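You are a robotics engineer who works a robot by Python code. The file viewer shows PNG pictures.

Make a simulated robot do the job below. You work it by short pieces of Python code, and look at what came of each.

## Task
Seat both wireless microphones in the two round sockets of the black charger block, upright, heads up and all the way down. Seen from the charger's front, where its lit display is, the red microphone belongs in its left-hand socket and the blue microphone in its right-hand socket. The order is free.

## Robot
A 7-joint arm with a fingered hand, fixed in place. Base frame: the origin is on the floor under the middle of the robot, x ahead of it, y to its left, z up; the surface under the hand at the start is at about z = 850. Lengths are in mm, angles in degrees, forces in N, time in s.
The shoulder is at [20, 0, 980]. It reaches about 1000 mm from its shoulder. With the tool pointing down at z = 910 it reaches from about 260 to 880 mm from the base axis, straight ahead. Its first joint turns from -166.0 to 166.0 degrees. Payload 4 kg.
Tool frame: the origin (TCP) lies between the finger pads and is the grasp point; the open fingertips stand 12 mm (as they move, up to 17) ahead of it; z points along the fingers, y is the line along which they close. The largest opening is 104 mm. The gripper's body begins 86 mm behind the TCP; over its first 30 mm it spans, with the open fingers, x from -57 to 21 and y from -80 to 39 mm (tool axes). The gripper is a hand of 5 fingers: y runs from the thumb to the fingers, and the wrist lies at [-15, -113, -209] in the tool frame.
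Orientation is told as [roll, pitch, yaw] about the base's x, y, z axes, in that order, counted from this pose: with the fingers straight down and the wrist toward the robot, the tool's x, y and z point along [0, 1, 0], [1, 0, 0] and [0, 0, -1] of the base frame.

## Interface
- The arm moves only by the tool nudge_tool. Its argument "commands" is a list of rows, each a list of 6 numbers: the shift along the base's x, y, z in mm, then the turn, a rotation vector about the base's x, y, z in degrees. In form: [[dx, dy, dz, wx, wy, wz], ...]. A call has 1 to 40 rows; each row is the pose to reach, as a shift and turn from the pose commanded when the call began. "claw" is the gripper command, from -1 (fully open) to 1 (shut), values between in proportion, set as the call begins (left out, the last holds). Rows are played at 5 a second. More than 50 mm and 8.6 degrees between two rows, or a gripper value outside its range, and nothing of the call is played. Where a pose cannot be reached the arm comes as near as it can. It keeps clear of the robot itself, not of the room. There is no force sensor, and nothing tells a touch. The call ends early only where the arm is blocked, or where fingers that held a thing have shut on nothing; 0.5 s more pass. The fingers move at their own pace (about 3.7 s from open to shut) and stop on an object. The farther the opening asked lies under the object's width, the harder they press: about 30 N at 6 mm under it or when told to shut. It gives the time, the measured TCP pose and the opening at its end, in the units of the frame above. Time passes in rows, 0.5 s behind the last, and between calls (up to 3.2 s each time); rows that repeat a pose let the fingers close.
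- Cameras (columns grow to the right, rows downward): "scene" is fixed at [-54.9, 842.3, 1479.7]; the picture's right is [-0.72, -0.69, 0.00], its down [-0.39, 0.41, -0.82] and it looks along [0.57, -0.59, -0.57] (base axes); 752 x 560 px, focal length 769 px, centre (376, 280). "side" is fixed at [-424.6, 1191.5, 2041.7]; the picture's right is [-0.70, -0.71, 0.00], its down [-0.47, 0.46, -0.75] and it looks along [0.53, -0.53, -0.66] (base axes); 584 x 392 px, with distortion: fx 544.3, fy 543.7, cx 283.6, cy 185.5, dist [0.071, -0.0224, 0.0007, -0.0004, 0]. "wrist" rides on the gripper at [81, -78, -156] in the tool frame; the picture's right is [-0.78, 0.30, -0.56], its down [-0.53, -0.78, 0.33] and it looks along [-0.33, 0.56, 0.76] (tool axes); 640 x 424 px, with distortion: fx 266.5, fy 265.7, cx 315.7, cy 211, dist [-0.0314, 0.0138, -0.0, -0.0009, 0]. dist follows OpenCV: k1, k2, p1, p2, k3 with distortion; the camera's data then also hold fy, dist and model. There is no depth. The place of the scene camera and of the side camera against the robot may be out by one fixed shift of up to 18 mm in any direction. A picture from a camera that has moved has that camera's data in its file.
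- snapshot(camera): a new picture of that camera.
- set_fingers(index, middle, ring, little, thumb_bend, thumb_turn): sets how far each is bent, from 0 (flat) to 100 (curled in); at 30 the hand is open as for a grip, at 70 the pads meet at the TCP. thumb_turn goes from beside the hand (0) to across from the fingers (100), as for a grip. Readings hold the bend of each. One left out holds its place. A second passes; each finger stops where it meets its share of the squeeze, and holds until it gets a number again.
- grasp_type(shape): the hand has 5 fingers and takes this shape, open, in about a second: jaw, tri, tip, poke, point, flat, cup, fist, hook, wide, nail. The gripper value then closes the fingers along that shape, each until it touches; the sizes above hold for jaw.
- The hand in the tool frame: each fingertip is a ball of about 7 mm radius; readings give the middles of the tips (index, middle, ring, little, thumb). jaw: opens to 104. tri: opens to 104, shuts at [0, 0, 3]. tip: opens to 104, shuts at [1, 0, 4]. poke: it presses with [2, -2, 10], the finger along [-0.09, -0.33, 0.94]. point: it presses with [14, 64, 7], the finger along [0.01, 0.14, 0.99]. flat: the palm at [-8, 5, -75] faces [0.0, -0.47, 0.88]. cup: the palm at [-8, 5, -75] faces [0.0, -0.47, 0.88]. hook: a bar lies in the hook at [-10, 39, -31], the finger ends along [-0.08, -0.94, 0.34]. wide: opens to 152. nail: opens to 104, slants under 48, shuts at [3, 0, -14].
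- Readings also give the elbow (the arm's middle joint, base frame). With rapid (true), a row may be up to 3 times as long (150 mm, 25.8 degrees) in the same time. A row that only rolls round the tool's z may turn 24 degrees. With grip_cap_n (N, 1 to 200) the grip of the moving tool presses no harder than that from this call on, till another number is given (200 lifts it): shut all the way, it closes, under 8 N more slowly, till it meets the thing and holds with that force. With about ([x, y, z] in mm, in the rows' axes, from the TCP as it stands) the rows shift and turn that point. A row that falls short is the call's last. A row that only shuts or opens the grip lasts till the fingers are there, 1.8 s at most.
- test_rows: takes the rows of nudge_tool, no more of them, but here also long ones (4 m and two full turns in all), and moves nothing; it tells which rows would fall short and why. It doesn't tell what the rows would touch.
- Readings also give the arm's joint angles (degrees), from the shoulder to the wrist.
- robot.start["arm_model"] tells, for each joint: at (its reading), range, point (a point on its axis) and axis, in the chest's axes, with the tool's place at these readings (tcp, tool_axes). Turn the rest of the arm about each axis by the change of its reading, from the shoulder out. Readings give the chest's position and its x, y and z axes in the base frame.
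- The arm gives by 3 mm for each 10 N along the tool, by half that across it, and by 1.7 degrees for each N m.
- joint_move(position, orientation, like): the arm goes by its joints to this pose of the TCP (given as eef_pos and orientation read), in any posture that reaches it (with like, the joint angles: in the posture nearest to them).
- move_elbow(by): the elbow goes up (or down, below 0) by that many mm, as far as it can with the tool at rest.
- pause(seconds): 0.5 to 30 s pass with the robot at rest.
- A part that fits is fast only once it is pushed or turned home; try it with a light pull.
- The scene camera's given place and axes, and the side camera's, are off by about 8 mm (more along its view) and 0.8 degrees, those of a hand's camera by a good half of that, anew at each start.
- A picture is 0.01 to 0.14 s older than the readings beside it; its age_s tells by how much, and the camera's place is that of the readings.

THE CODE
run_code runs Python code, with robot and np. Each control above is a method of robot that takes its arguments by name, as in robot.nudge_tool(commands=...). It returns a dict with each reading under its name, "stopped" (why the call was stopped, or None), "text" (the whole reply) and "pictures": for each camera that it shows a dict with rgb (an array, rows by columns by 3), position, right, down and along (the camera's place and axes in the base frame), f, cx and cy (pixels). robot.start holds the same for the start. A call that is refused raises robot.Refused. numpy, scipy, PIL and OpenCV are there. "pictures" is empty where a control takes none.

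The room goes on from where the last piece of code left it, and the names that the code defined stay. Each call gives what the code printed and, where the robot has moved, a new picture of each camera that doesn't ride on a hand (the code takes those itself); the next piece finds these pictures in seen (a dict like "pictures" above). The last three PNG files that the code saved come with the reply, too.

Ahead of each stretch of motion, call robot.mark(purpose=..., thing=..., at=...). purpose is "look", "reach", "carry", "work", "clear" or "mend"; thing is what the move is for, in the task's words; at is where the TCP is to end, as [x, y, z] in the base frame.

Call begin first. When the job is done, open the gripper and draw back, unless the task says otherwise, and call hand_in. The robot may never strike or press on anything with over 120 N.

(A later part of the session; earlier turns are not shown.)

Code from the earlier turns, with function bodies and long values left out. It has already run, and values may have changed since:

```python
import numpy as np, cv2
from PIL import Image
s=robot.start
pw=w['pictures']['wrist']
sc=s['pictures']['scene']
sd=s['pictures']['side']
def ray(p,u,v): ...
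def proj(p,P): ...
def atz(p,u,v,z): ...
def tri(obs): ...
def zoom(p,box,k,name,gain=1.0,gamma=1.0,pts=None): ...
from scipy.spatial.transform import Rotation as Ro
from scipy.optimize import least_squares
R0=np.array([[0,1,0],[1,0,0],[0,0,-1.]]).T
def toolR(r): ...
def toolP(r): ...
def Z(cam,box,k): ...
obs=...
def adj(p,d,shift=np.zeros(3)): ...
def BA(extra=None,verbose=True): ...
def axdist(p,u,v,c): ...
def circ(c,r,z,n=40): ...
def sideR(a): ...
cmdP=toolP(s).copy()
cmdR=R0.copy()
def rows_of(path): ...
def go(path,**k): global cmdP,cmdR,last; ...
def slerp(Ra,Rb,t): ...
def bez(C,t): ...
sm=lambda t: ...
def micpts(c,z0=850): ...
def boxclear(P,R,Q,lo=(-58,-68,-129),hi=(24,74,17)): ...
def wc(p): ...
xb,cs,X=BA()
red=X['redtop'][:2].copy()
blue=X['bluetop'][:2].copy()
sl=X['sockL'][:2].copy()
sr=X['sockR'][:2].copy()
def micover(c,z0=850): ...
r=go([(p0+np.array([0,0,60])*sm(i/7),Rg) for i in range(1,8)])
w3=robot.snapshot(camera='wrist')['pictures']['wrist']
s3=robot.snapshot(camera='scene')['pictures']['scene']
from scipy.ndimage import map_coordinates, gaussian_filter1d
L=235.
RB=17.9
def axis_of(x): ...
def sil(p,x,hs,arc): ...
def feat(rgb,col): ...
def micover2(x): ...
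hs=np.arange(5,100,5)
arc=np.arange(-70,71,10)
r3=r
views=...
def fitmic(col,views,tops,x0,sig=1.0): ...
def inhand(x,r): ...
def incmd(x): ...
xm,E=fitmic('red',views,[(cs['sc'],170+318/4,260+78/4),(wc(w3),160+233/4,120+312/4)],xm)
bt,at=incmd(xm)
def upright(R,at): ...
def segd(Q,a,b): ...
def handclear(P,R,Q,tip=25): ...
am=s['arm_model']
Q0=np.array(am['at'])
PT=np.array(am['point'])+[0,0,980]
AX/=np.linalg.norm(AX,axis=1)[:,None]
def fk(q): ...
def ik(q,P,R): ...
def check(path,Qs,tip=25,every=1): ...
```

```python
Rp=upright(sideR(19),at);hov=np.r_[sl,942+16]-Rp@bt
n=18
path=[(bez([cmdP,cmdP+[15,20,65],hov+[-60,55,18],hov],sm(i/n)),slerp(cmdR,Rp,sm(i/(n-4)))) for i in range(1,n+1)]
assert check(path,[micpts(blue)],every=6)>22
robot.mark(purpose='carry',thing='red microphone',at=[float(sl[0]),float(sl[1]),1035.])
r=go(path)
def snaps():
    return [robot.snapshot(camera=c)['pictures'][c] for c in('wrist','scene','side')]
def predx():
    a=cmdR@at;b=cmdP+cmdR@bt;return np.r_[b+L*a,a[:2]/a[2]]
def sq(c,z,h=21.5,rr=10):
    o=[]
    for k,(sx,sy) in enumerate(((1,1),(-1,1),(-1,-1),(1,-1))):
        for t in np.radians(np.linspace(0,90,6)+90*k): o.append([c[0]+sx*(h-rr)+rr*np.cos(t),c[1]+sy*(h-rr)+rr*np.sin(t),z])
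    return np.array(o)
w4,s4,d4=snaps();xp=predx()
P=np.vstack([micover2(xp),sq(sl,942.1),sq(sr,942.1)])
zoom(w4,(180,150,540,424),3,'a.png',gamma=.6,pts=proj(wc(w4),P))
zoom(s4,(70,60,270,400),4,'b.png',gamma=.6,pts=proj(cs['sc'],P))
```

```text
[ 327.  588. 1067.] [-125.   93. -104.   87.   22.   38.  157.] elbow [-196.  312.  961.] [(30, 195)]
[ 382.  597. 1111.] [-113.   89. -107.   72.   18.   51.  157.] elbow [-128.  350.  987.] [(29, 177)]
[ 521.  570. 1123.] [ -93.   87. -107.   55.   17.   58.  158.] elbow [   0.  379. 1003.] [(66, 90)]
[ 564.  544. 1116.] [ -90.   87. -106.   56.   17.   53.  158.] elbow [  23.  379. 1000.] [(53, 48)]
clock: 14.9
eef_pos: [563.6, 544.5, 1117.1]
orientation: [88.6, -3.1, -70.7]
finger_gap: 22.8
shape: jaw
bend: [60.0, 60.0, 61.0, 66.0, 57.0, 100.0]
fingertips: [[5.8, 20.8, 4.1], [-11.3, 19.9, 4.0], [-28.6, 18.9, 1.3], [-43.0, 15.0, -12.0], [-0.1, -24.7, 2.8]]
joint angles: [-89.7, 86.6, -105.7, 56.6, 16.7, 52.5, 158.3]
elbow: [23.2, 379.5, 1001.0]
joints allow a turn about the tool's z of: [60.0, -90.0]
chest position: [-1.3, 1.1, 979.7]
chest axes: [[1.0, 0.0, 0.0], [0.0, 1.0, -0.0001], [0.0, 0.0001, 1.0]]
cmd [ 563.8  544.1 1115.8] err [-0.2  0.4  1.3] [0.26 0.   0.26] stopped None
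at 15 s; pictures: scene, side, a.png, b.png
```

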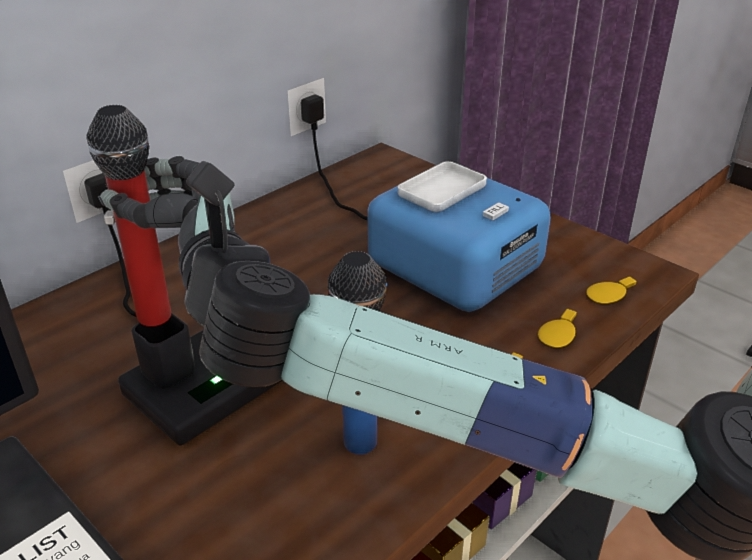

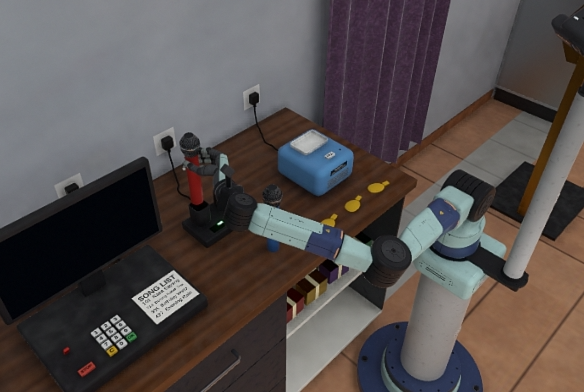

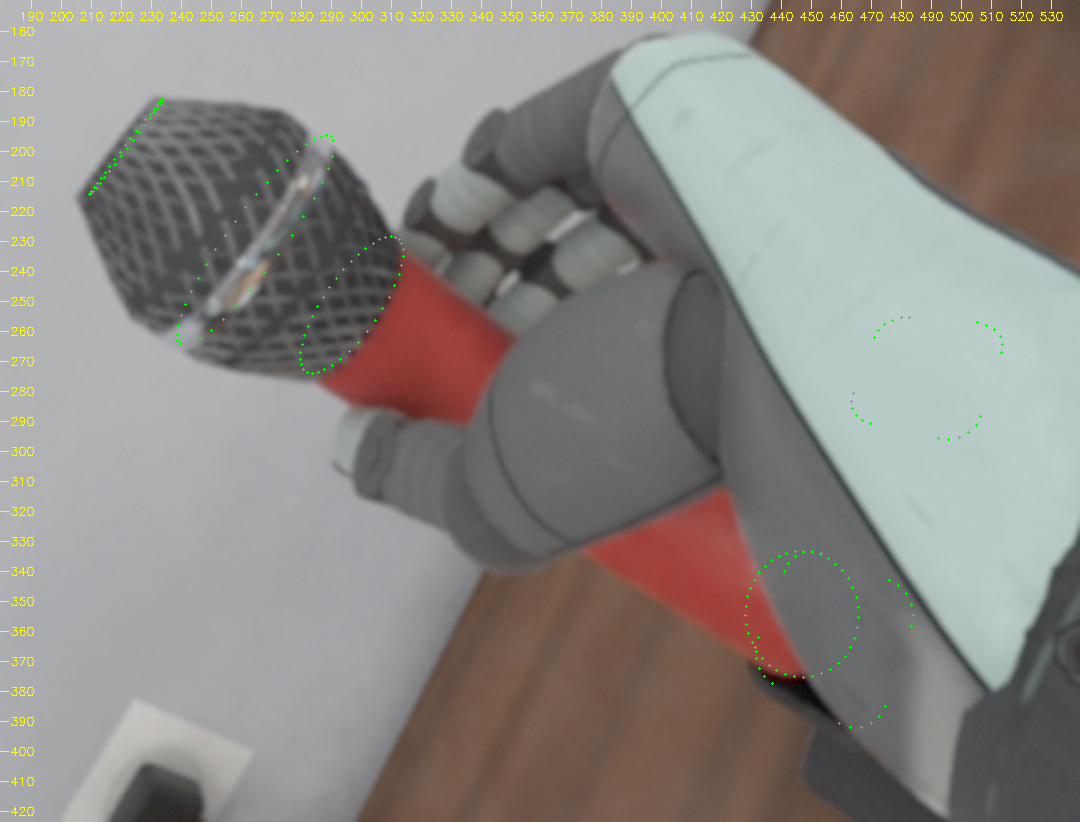

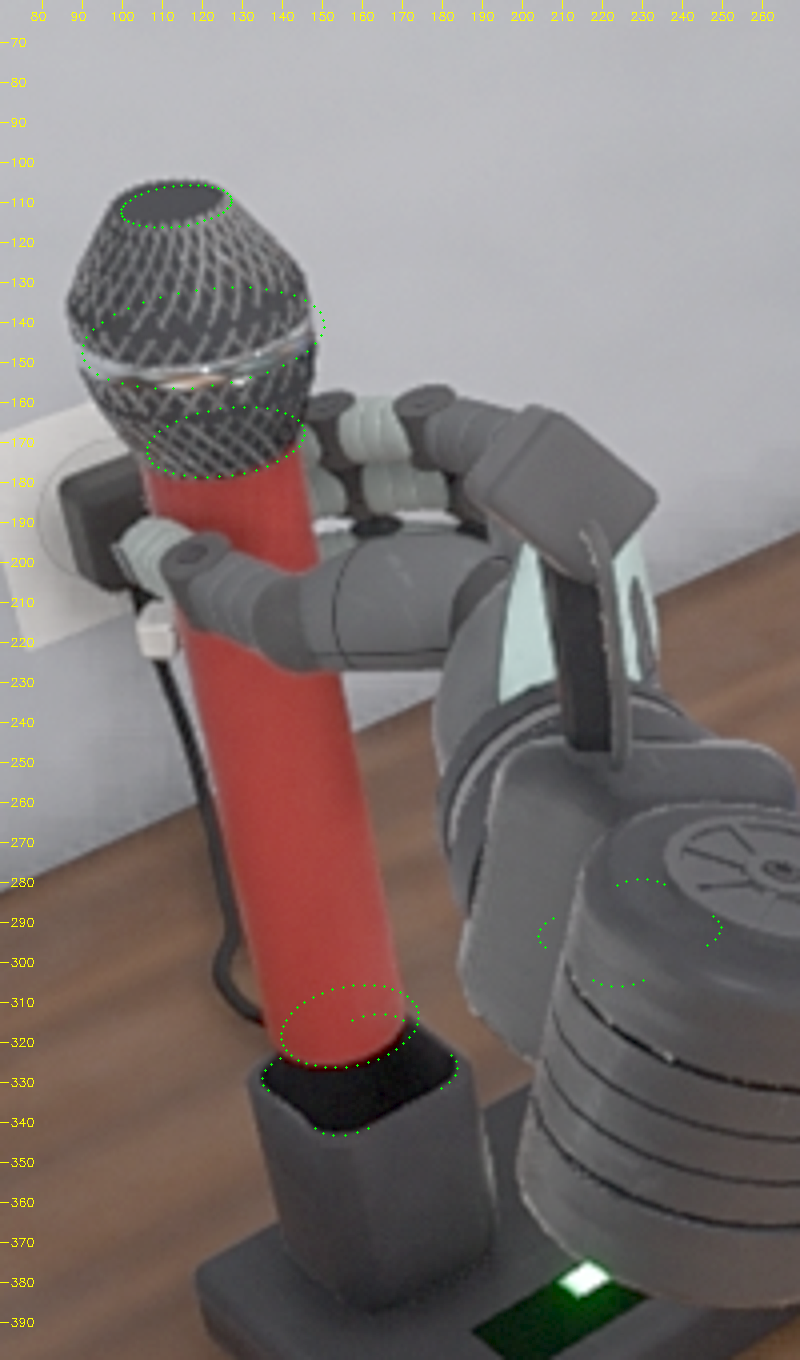

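```python
r4=r
views=[(cs['sc'],s4['rgb'],(hs,hs),arc),(cs['sd'],d4['rgb'],(hs,hs),arc),(wc(w4),w4['rgb'],(np.arange(5,80,5),[]),[])]
xm,E=fitmic('red',views,[(cs['sc'],70+169/4,60+202/4),(wc(w4),180+116/3,150+147/3)],xp)
print(inhand(xm,r4),incmd(xm),sl)
P=np.vstack([micover2(xm),sq(sl,942.1),sq(sl,942.1,25,12),np.array(list(X.values()))])
q=wc(w4);q['position']=q['position']+xm[5:8]
zoom(w4,(400,330,500,424),10,'a.png',gamma=.5,pts=proj(q,P))
zoom(s4,(115,280,205,370),10,'b.png',gamma=.6,pts=proj(cs['sc'],P))
zoom(d4,(175,175,225,230),16,'c.png',gamma=.6,pts=proj(cs['sd'],P))
```

```text
top [ 562.8  546.  1193.6] bottom [565.7 546.2 958.6] tilt [-0.69 -0.04] dP [-0.1  0.4 -0.1] med res 0.14 top res [-0.2  0.2  0.1 -0.1]
(array([-158.00298938,   -9.06208146,    6.28047221]), array([ 0.99806719,  0.05068497, -0.03595705])) (array([-156.72389922,  -10.51003749,    6.52209154]), array([ 0.99778071,  0.05508642, -0.03740496])) [563.48175448 544.28201375]
at 15 s; pictures: a.png, b.png, c.png
```

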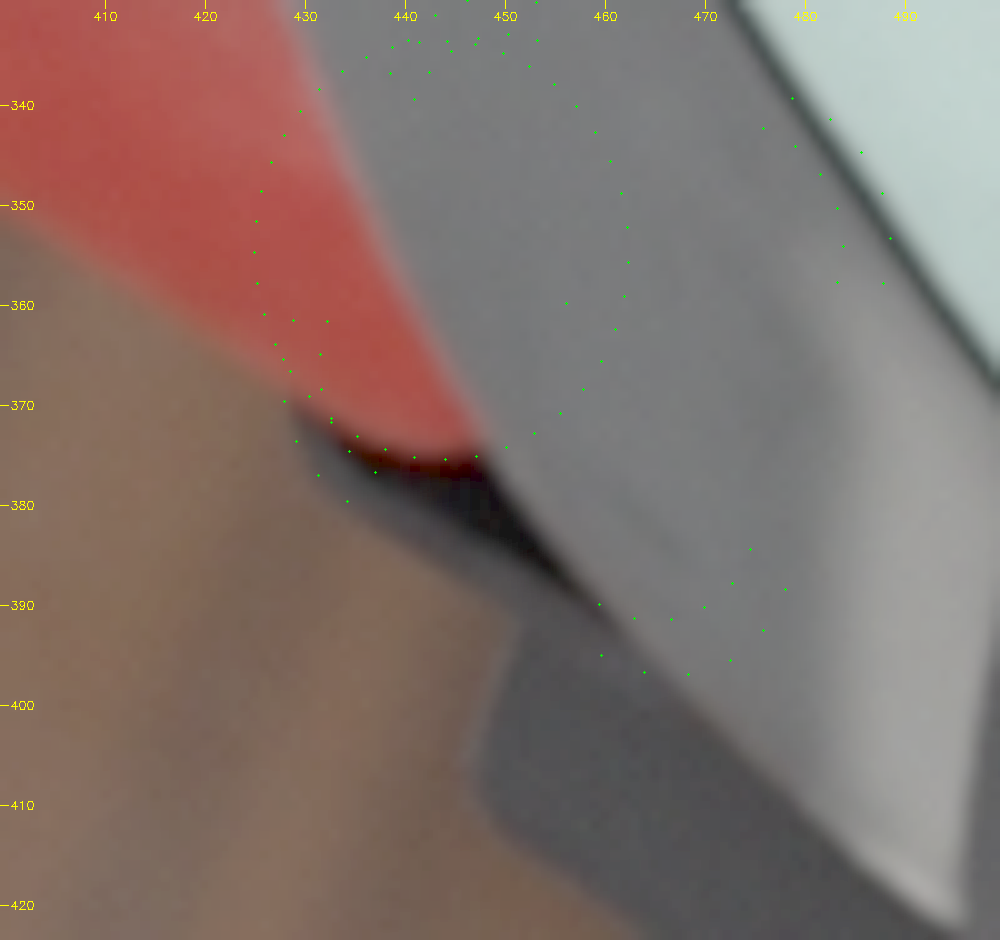

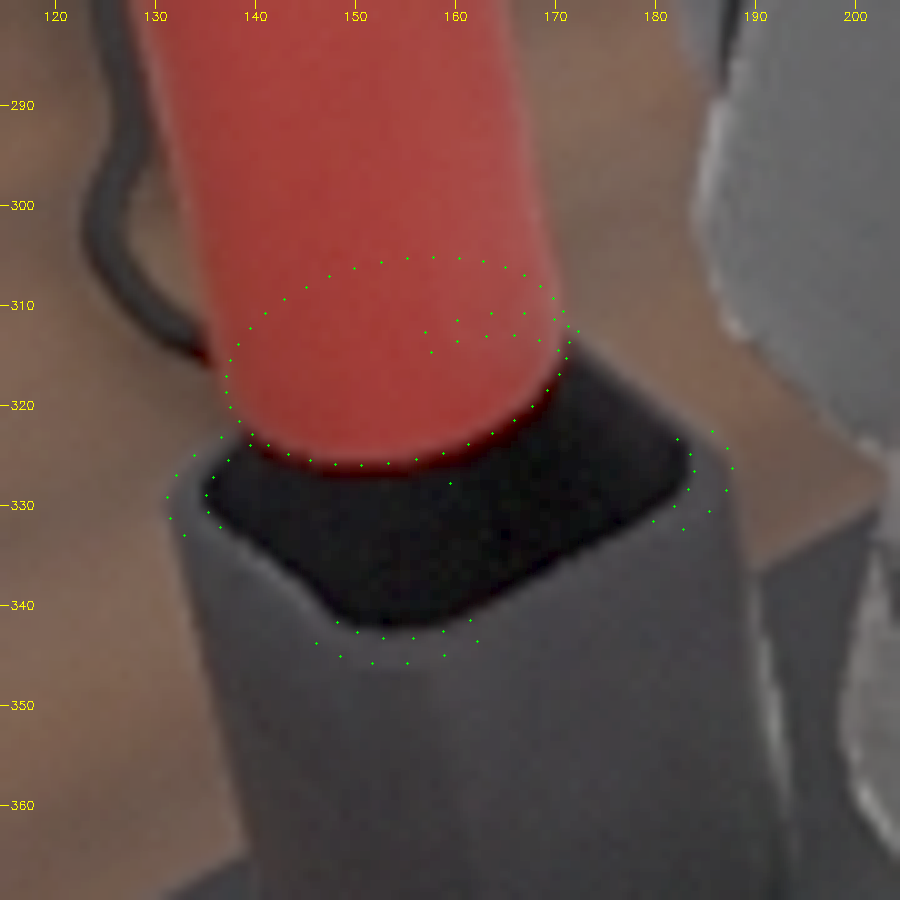

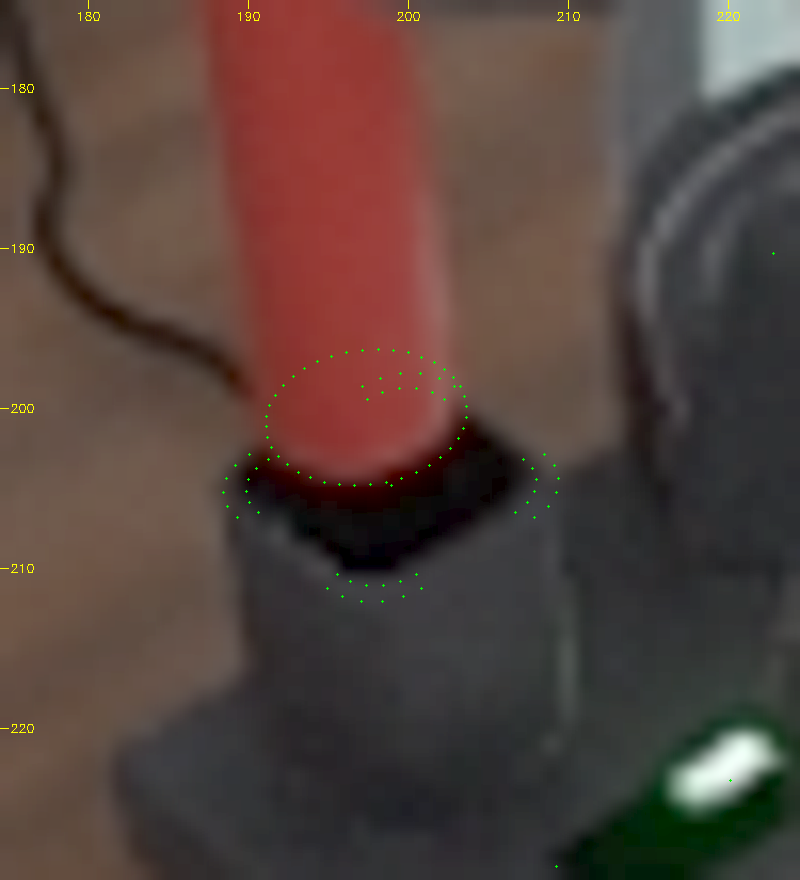

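```python
bt,at=incmd(xm)
Rp=upright(cmdR,at);b0=cmdP+cmdR@bt
path=[]
for i,z in enumerate([957,954,950,945,939,932,925,920]):
    t=sm((i+1)/3);R=slerp(cmdR,Rp,t);b=np.r_[b0[:2]+(sl-b0[:2])*t,z];path.append((b-R@bt,R))
r=go(path)
w5,s5,d5=snaps();xp=predx()
P=np.vstack([micover2(xp),sq(sl,942.1),sq(sr,942.1)])
zoom(w5,(180,150,540,424),3,'a.png',gamma=.6,pts=proj(wc(w5),P))
zoom(s5,(70,100,270,400),4,'b.png',gamma=.6,pts=proj(cs['sc'],P))
```

```text
clock: 17.0
eef_pos: [560.9, 541.9, 1092.0]
orientation: [88.6, -4.0, -71.2]
finger_gap: 24.5
shape: jaw
bend: [60.0, 60.0, 61.0, 67.0, 57.0, 96.0]
fingertips: [[7.7, 19.7, 3.8], [-11.3, 19.9, 4.0], [-27.4, 18.8, 0.7], [-41.5, 14.6, -12.3], [10.2, -23.2, 2.1]]
joint angles: [-90.6, 89.1, -105.2, 58.5, 16.5, 51.9, 159.8]
elbow: [15.3, 382.1, 987.4]
joints allow a turn about the tool's z of: [60.0, -80.0]
chest position: [-1.8, 0.6, 979.7]
chest axes: [[1.0, 0.0, 0.0006], [0.0, 1.0, 0.0005], [-0.0006, -0.0005, 1.0]]
cmd [ 563.5  542.3 1077.2] err [-2.6 -0.4 14.8] [-0.55 -0.98 -0.23] stopped None
at 17 s; pictures: scene, side, a.png, b.png
```

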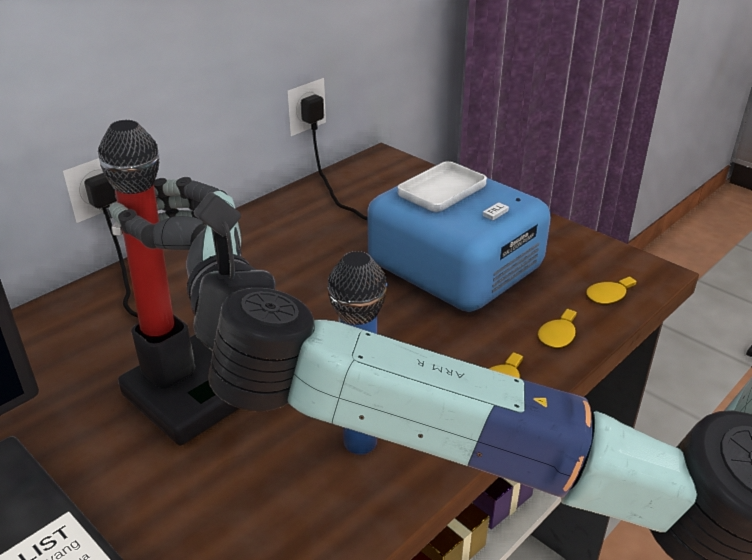

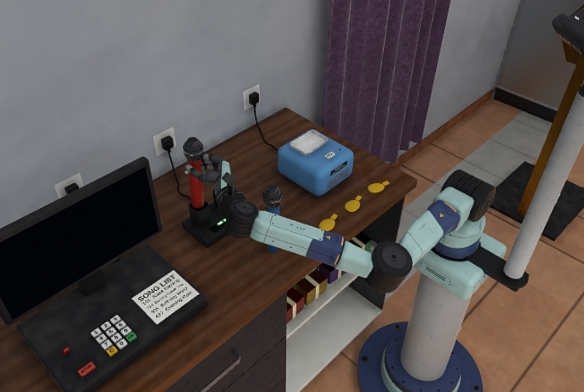

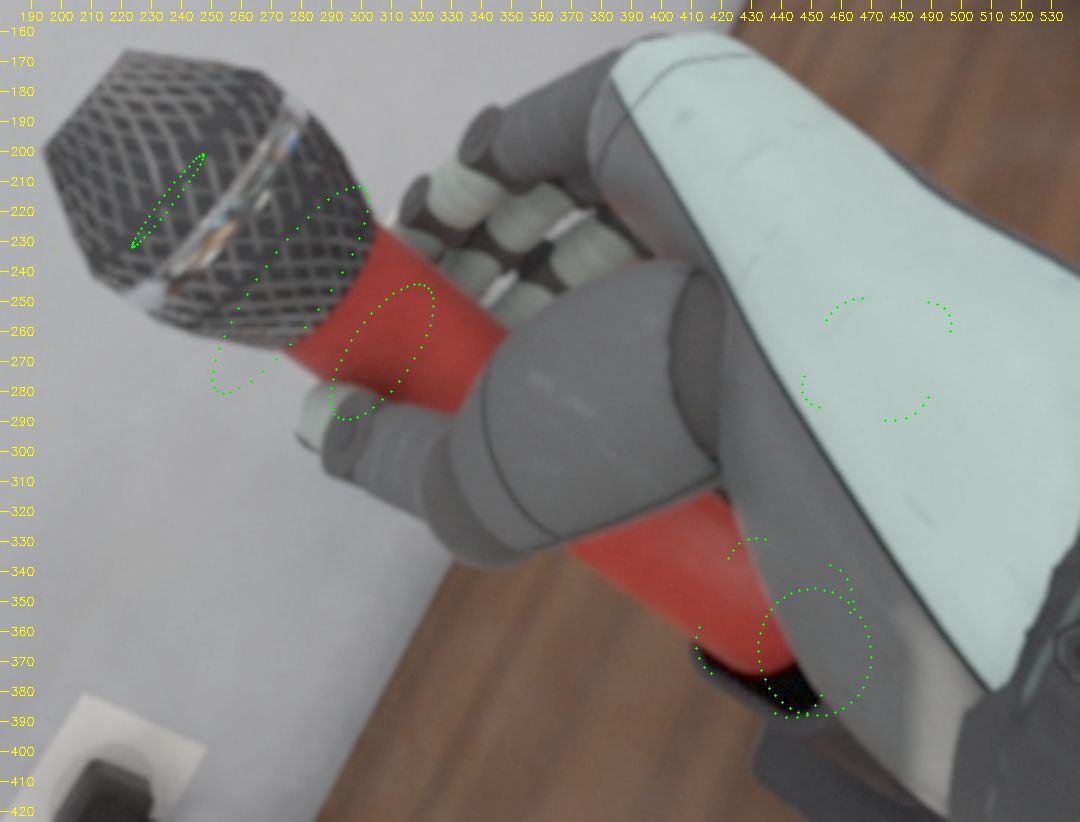

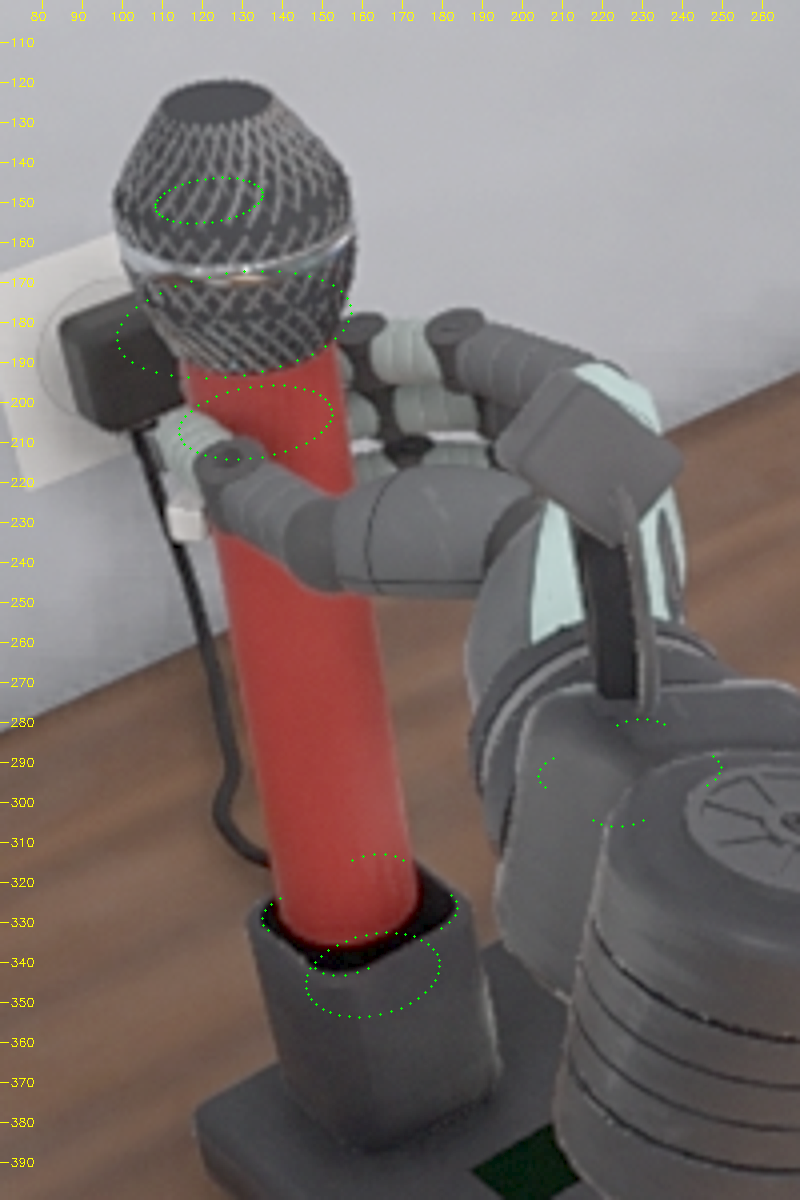

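```python
r5=r
views=[(cs['sc'],s5['rgb'],(hs,hs),arc),(cs['sd'],d5['rgb'],(hs,hs),arc),(wc(w5),w5['rgb'],(np.arange(5,65,5),[]),[-80,-70,-60,-50,-40])]
xm,E=fitmic('red',views,[(cs['sc'],70+217/4,100+102/4),(wc(w5),180+85/3,150+100/3)],[560,541,1177,-.02,-.03])
print(inhand(xm,r5),sl)
P=np.vstack([micover2(xm),sq(sl,942.1),sq(sl,942.1,25,12),np.array(list(X.values()))])
q=wc(w5);q['position']=q['position']+xm[5:8]
zoom(w5,(385,330,485,424),10,'a.png',gamma=.5,pts=proj(q,P))
zoom(s5,(115,300,215,410),10,'b.png',gamma=.6,pts=proj(cs['sc'],P))
zoom(sc,(125,270,260,355),9,'c.png',gamma=.6,gain=2.5)
```

```text
top [ 558.8  539.5 1178.3] bottom [566.6 544.7 943.5] tilt [-1.9  -1.28] dP [ 0.1  1.1 -0.6] med res 0.14 top res [-0.1  0.1  0.1  0. ]
(array([-147.30665165,  -10.11890789,    9.45444119]), array([ 0.99480367,  0.08008003, -0.0628717 ])) [563.48175448 544.28201375]
Traceback (most recent call last):
  File "code19", line 8, in <module>
    zoom(w5,(385,330,485,424),10,'a.png',gamma=.5,pts=proj(q,P))
    ~~~~^^^^^^^^^^^^^^^^^^^^^^^^^^^^^^^^^^^^^^^^^^^^^^^^^^^^^^^^
  File "code2", line 32, in zoom
    for u,v in pts: cv2.circle(a,(int((u-box[0]+.5)*k),int((v-box[1]+.5)*k)),1,(0,255,0),-1)
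                    ~~~~~~~~~~^^^^^^^^^^^^^^^^^^^^^^^^^^^^^^^^^^^^^^^^^^^^^^^^^^^^^^^^^^^^^^
cv2.error: OpenCV(4.12.0) :-1: error: (-5:Bad argument) in function 'circle'
> Overload resolution failed:
>  - Can't parse 'center'. Sequence item with index 0 has a wrong type
>  - Can't parse 'center'. Sequence item with index 0 has a wrong type
at 17 s; pictures: none, as the robot has not moved
```

```python
P=np.vstack([micover2(xm),sq(sl,942.1),sq(sl,942.1,25,12),X['dispBL'],X['dispFL']])
zoom(w5,(385,330,485,424),10,'a.png',gamma=.5,pts=proj(q,P)-.5)
zoom(s5,(115,300,215,410),10,'b.png',gamma=.6,pts=proj(cs['sc'],P)-.5)
zoom(sc,(125,270,260,355),9,'c.png',gamma=.6,gain=2.5)
```

```text
at 17 s; pictures: a.png, b.png, c.png
```

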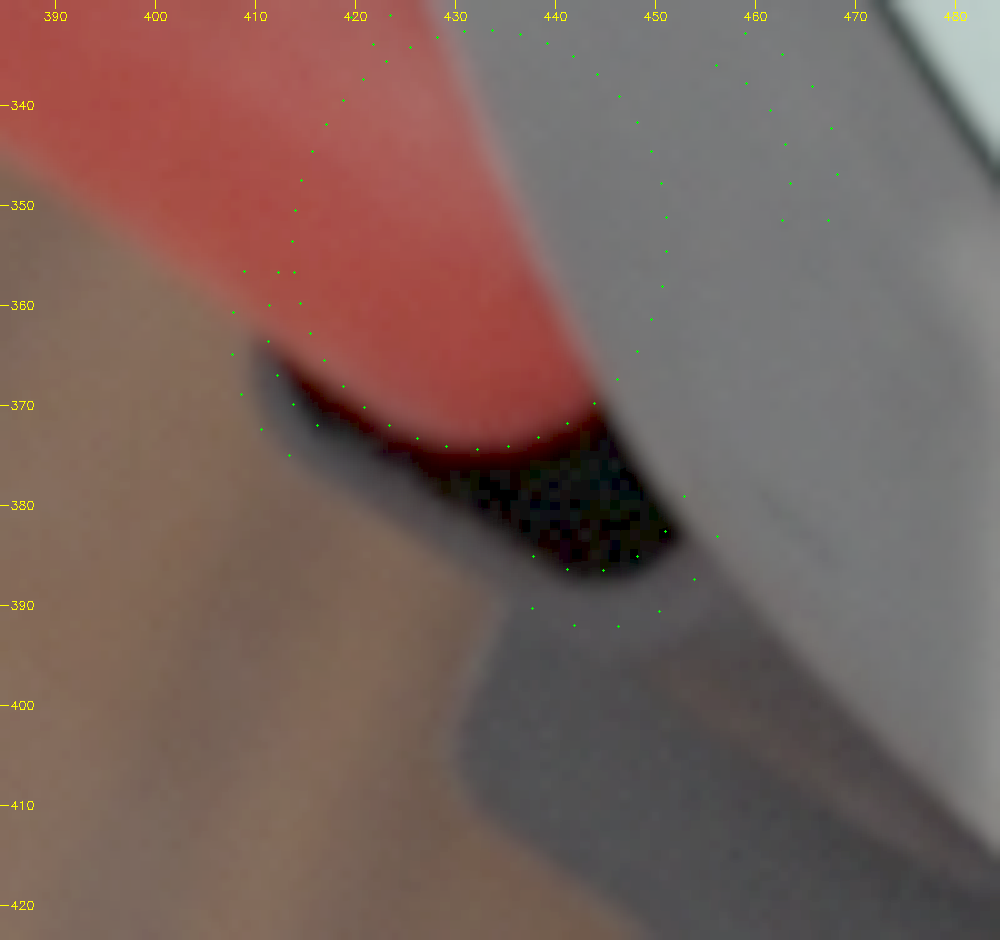

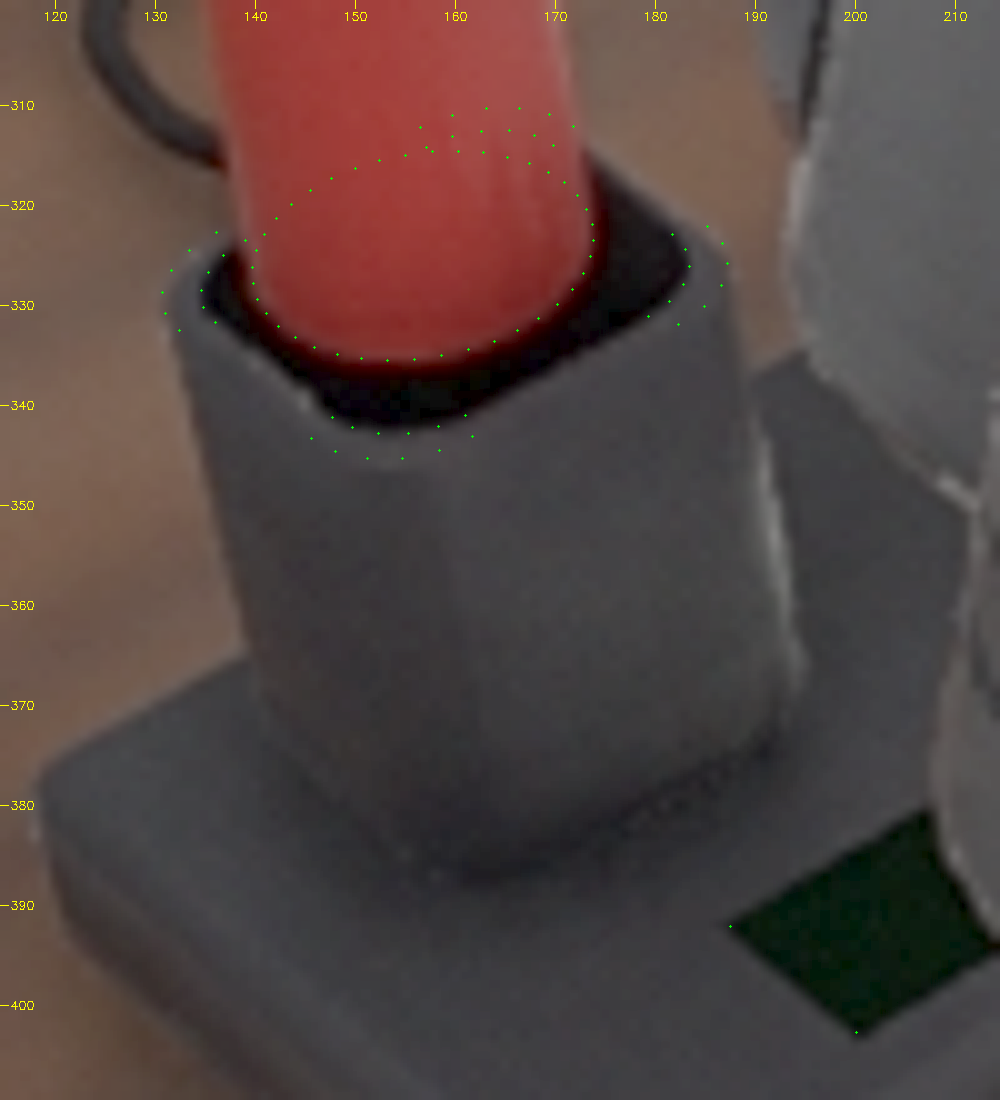

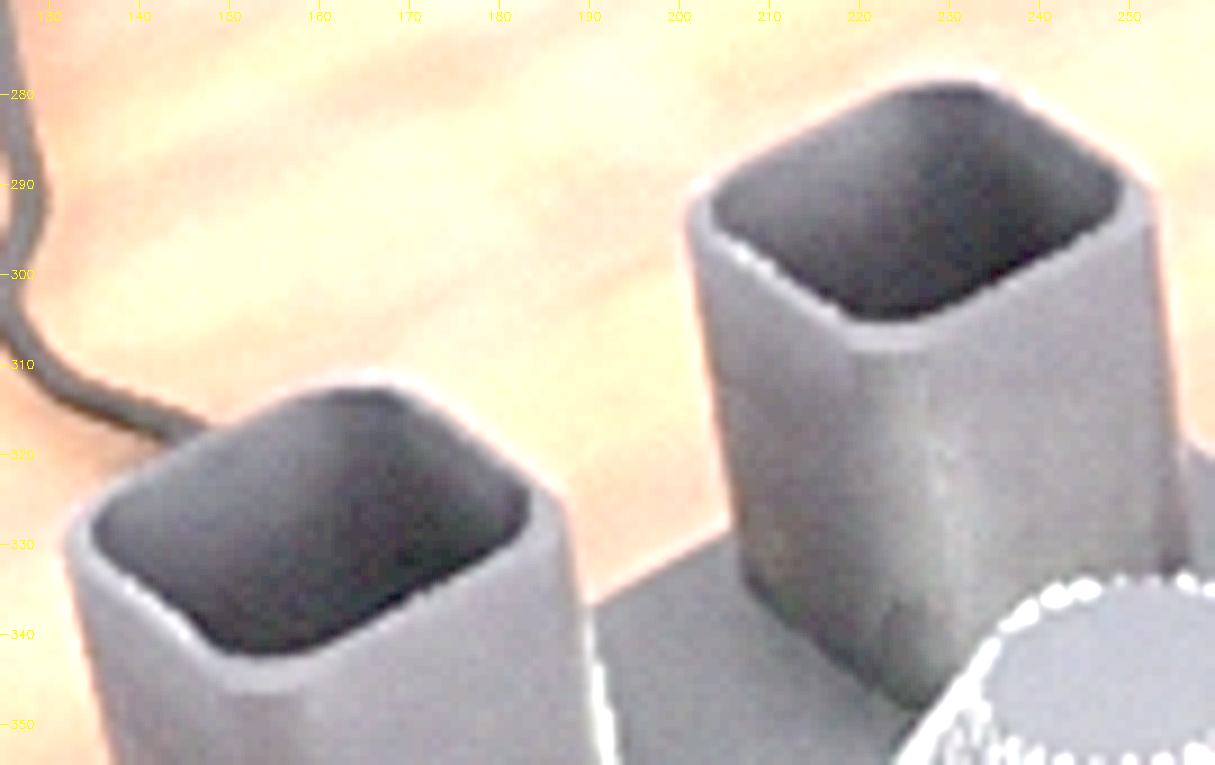

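```python
robot.mark(purpose='mend',thing='red microphone',at=[560.,543.,1103.])
p0=cmdP.copy();R=cmdR.copy()
r=go([(p0+d,R) for d in np.array([[0,0,7],[0,0,15],[-1,0,22],[-2.5,.3,25.5],[-3.5,.5,26]])])
def measure(col,show=True):
    global wq,sq_,dq
    wq,sq_,dq=snaps()
    xp=predx();u=proj(cs['sc'],xp[:3])[0].astype(int)
    global boxT;boxT=(int(u[0]-35),int(u[1]-35),int(u[0]+35),int(u[1]+25))
    zoom(wq,(180,150,280,250),6,'t1.png',gamma=.7);zoom(sq_,boxT,10,'t2.png',gamma=.7)
    Image.fromarray(np.hstack([np.array(Image.open('t1.png')),np.array(Image.open('t2.png'))])).save('tops.png')
    import os;os.remove('t1.png');os.remove('t2.png');print(boxT)
measure('red')
```

```text
clock: 18.5
eef_pos: [561.5, 543.7, 1103.6]
orientation: [87.8, -3.3, -71.0]
finger_gap: 23.4
shape: jaw
bend: [60.0, 60.0, 61.0, 67.0, 57.0, 97.0]
fingertips: [[6.1, 19.9, 3.9], [-11.3, 19.9, 4.0], [-28.7, 18.8, 1.8], [-42.9, 14.0, -12.6], [8.1, -23.4, 2.8]]
joint angles: [-90.4, 87.2, -105.0, 57.2, 16.5, 53.0, 158.5]
elbow: [16.9, 381.1, 1000.3]
joints allow a turn about the tool's z of: [60.0, -80.0]
chest position: [-1.3, 1.0, 979.7]
chest axes: [[1.0, 0.0, -0.0001], [0.0, 1.0, -0.0001], [0.0001, 0.0001, 1.0]]
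cmd [ 560.   542.8 1103.2] err [1.5 0.9 0.4] [-0.15  0.   -0.08] stopped None
(82, 89, 152, 149)
at 19 s; pictures: scene, side, tops.png
```

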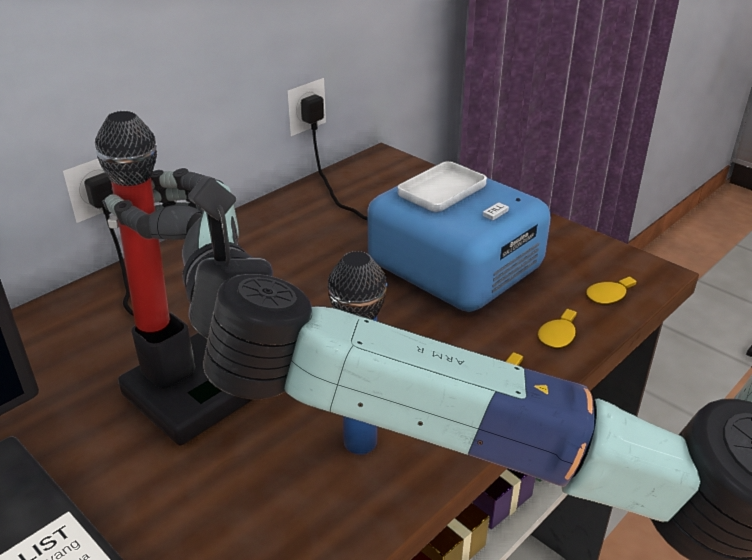

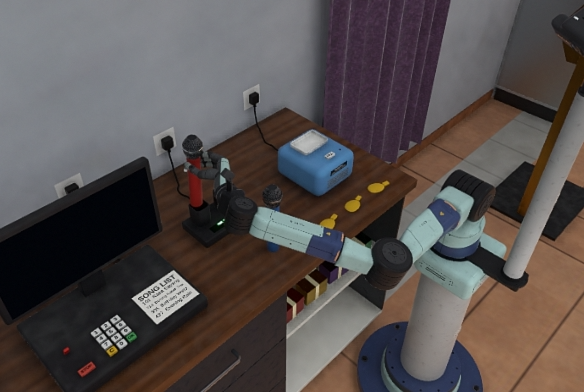

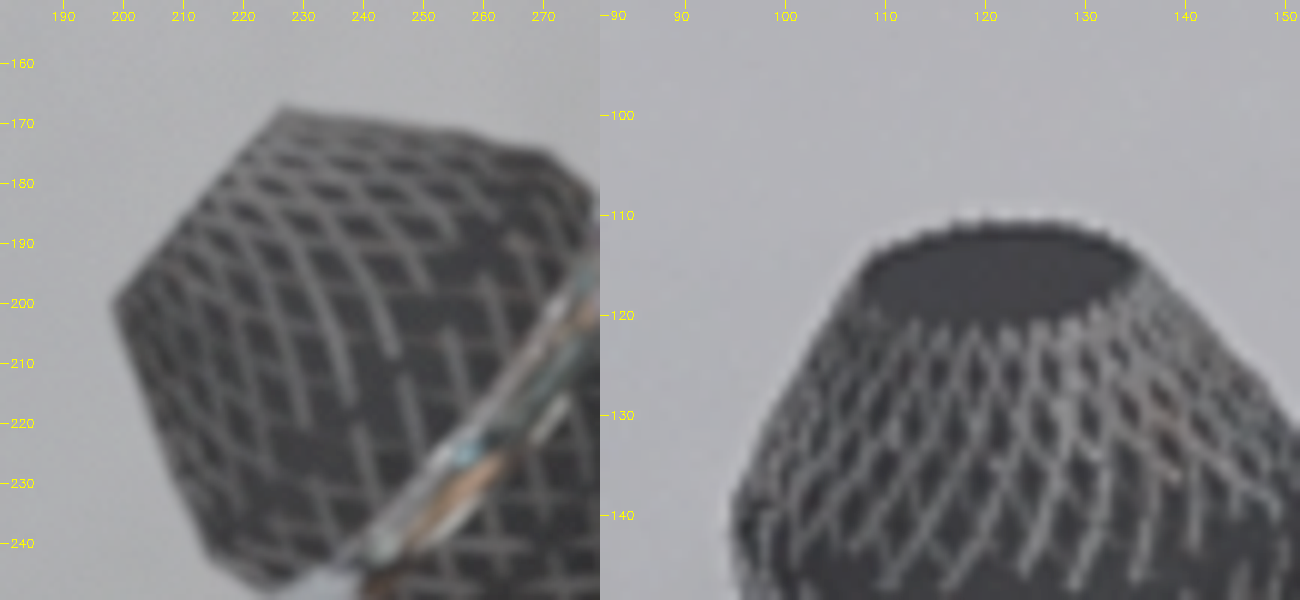

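```python
def fitnow(col,wt,st,x0,sock,hs_=hs,arc_=arc,wh=np.arange(5,65,5),wa=[-80,-70,-60,-50,-40],zr=944):
    views=[(cs['sc'],sq_['rgb'],(hs_,hs_),arc_),(cs['sd'],dq['rgb'],(hs_,hs_),arc_),(wc(wq),wq['rgb'],(wh,[]),wa)]
    x,E=fitmic(col,views,[(cs['sc'],boxT[0]+(st[0]-600)/10,boxT[1]+st[1]/10),(wc(wq),180+wt[0]/6,150+wt[1]/6)],x0)
    P=np.vstack([micover2(x),sq(sock,zr,21.2),sq(sock,zr,24.7,12)])
    q=wc(wq);q['position']=q['position']+x[5:8]
    zoom(wq,(360,310,490,424),7,'a.png',gamma=.5,pts=proj(q,P)-.5)
    u=proj(cs['sc'],np.r_[sock,zr])[0].astype(int)
    zoom(sq_,(int(u[0]-45),int(u[1]-50),int(u[0]+45),int(u[1]+30)),9,'b.png',gamma=.6,pts=proj(cs['sc'],P)-.5)
    print('inhand',inhand(x,last),'\nincmd',incmd(x))
    return x
sl=atz(cs['sc'],*obs['sockL'][0][1:],944)[:2];sr=atz(cs['sc'],*obs['sockR'][0][1:],944)[:2];print(sl,sr)
xm=fitnow('red',(197,204),(998,272),[558,537,1187,-.03,-.045],sl)
```

```text
[561.28147014 545.45227145] [560.79122903 455.21003351]
top [ 560.   539.6 1186.9] bottom [565.9 549.4 952.1] tilt [-1.44 -2.4 ] dP [ 0.1  0.9 -0. ] med res 0.14 top res [-0.3  0.3  0.1 -0.1]
inhand (array([-150.69087124,  -11.85218108,   11.43501676]), array([ 0.99317986,  0.0888415 , -0.07550468])) 
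incmd (array([-150.20509651,  -12.60266791,   13.40917464]), array([ 0.99346789,  0.08631848, -0.07463695]))
at 19 s; pictures: a.png, b.png
```

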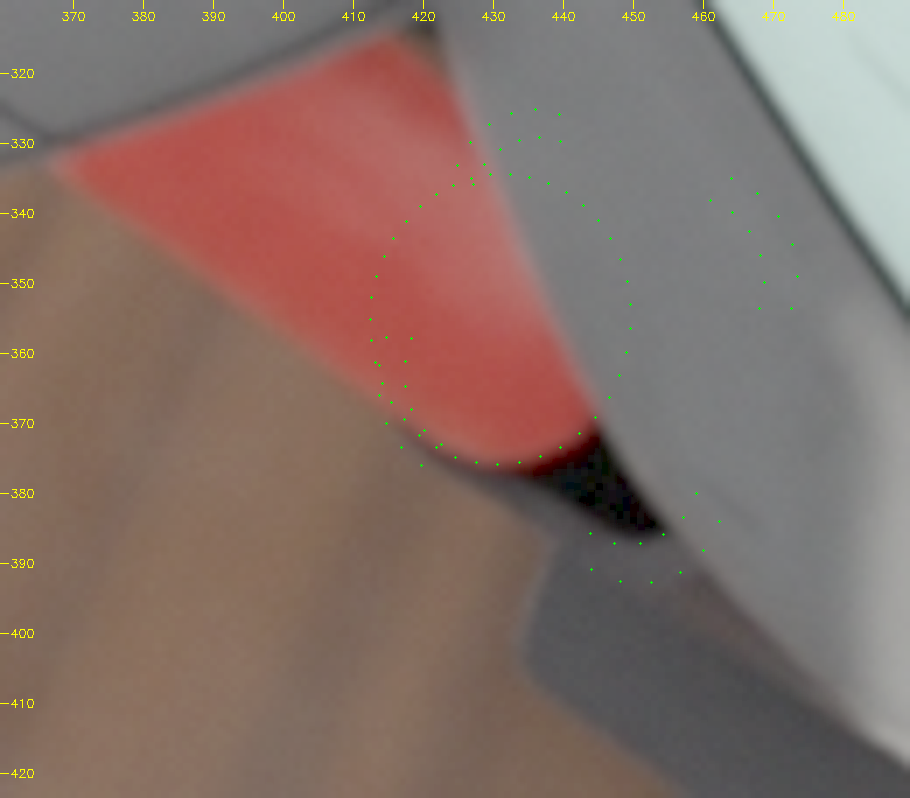

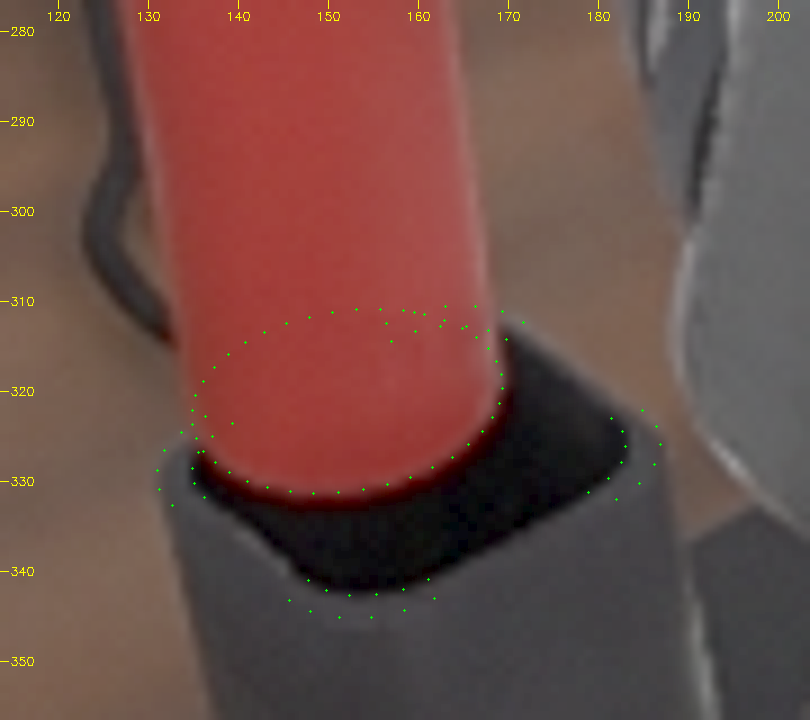

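```python
def footmove(x,xy,zs,nfix=3,right=True):
    global bt,at
    bt,at=incmd(x)
    Rp=upright(cmdR,at) if right else cmdR.copy();b0=cmdP+cmdR@bt;path=[]
    for i,z in enumerate(zs):
        t=sm((i+1)/nfix);R=slerp(cmdR,Rp,t);b=np.r_[b0[:2]+(xy-b0[:2])*t,z];path.append((b-R@bt,R))
    return go(path)
robot.mark(purpose='carry',thing='red microphone',at=[float(sl[0]),float(sl[1]),1030.])
r=footmove(xm,sl+[-.5,-.3],[952,951,949,948])
measure('red')
```

```text
clock: 19.5
eef_pos: [558.2, 545.2, 1100.5]
orientation: [85.5, -5.0, -70.9]
finger_gap: 23.4
shape: jaw
bend: [60.0, 60.0, 61.0, 67.0, 57.0, 97.0]
fingertips: [[6.1, 19.9, 3.9], [-11.3, 19.9, 4.0], [-28.7, 18.8, 1.8], [-42.9, 14.0, -12.6], [8.1, -23.4, 2.8]]
joint angles: [-90.6, 86.6, -104.0, 57.2, 16.1, 53.1, 155.8]
elbow: [20.3, 381.6, 1002.6]
joints allow a turn about the tool's z of: [60.0, -80.0]
chest position: [-1.3, 1.0, 979.7]
chest axes: [[1.0, 0.0, 0.0], [0.0, 1.0, 0.0], [0.0, 0.0, 1.0]]
cmd [ 558.6  544.9 1099.3] err [-0.4  0.3  1.2] [-0.11  0.18 -0.15] stopped None
(81, 87, 151, 147)
at 20 s; pictures: scene, side, tops.png
```

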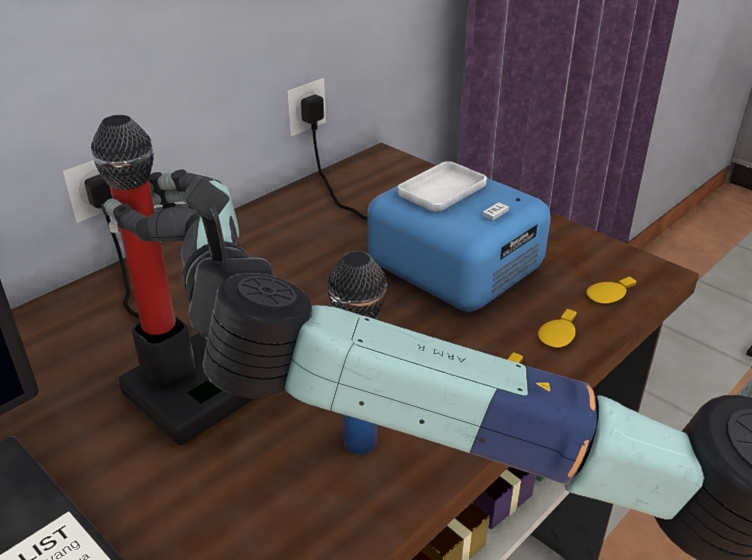

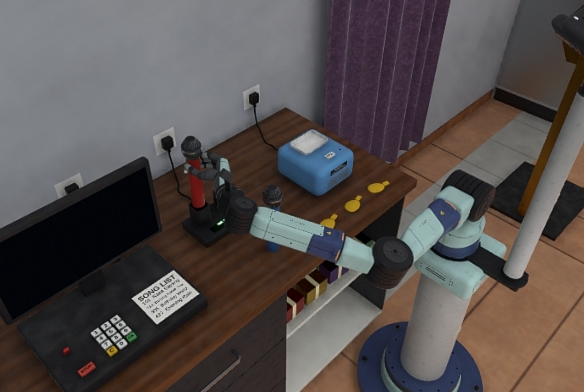

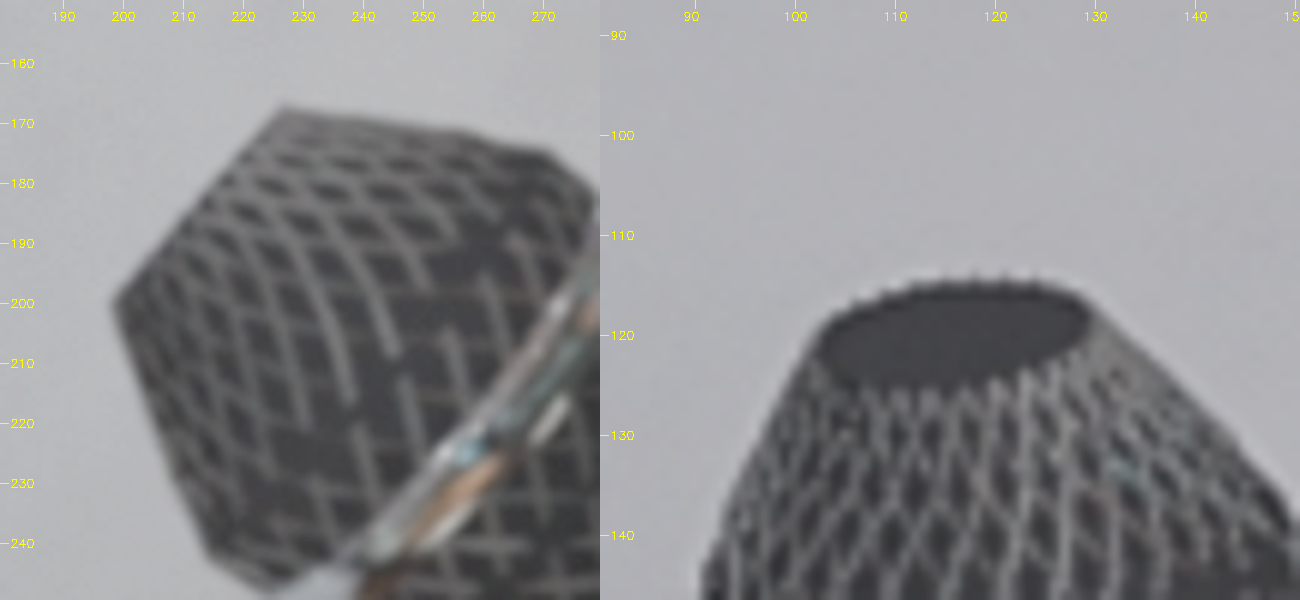

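```python
xm=fitnow('red',(197,204),(955,337),predx(),sl)
```

```text
top [ 559.4  545.6 1184.8] bottom [560.6 545.7 949.8] tilt [-0.29 -0.02] dP [-0.1  1.4 -0.9] med res 0.14 top res [-0.1  0.1  0.1  0. ]
inhand (array([-148.78475882,  -11.4460216 ,   13.77451223]), array([ 0.99284502,  0.08584962, -0.08299767])) 
incmd (array([-148.39838484,  -13.02885575,   13.27337892]), array([ 0.99320643,  0.08500107, -0.07947199]))
at 20 s; pictures: a.png, b.png
```

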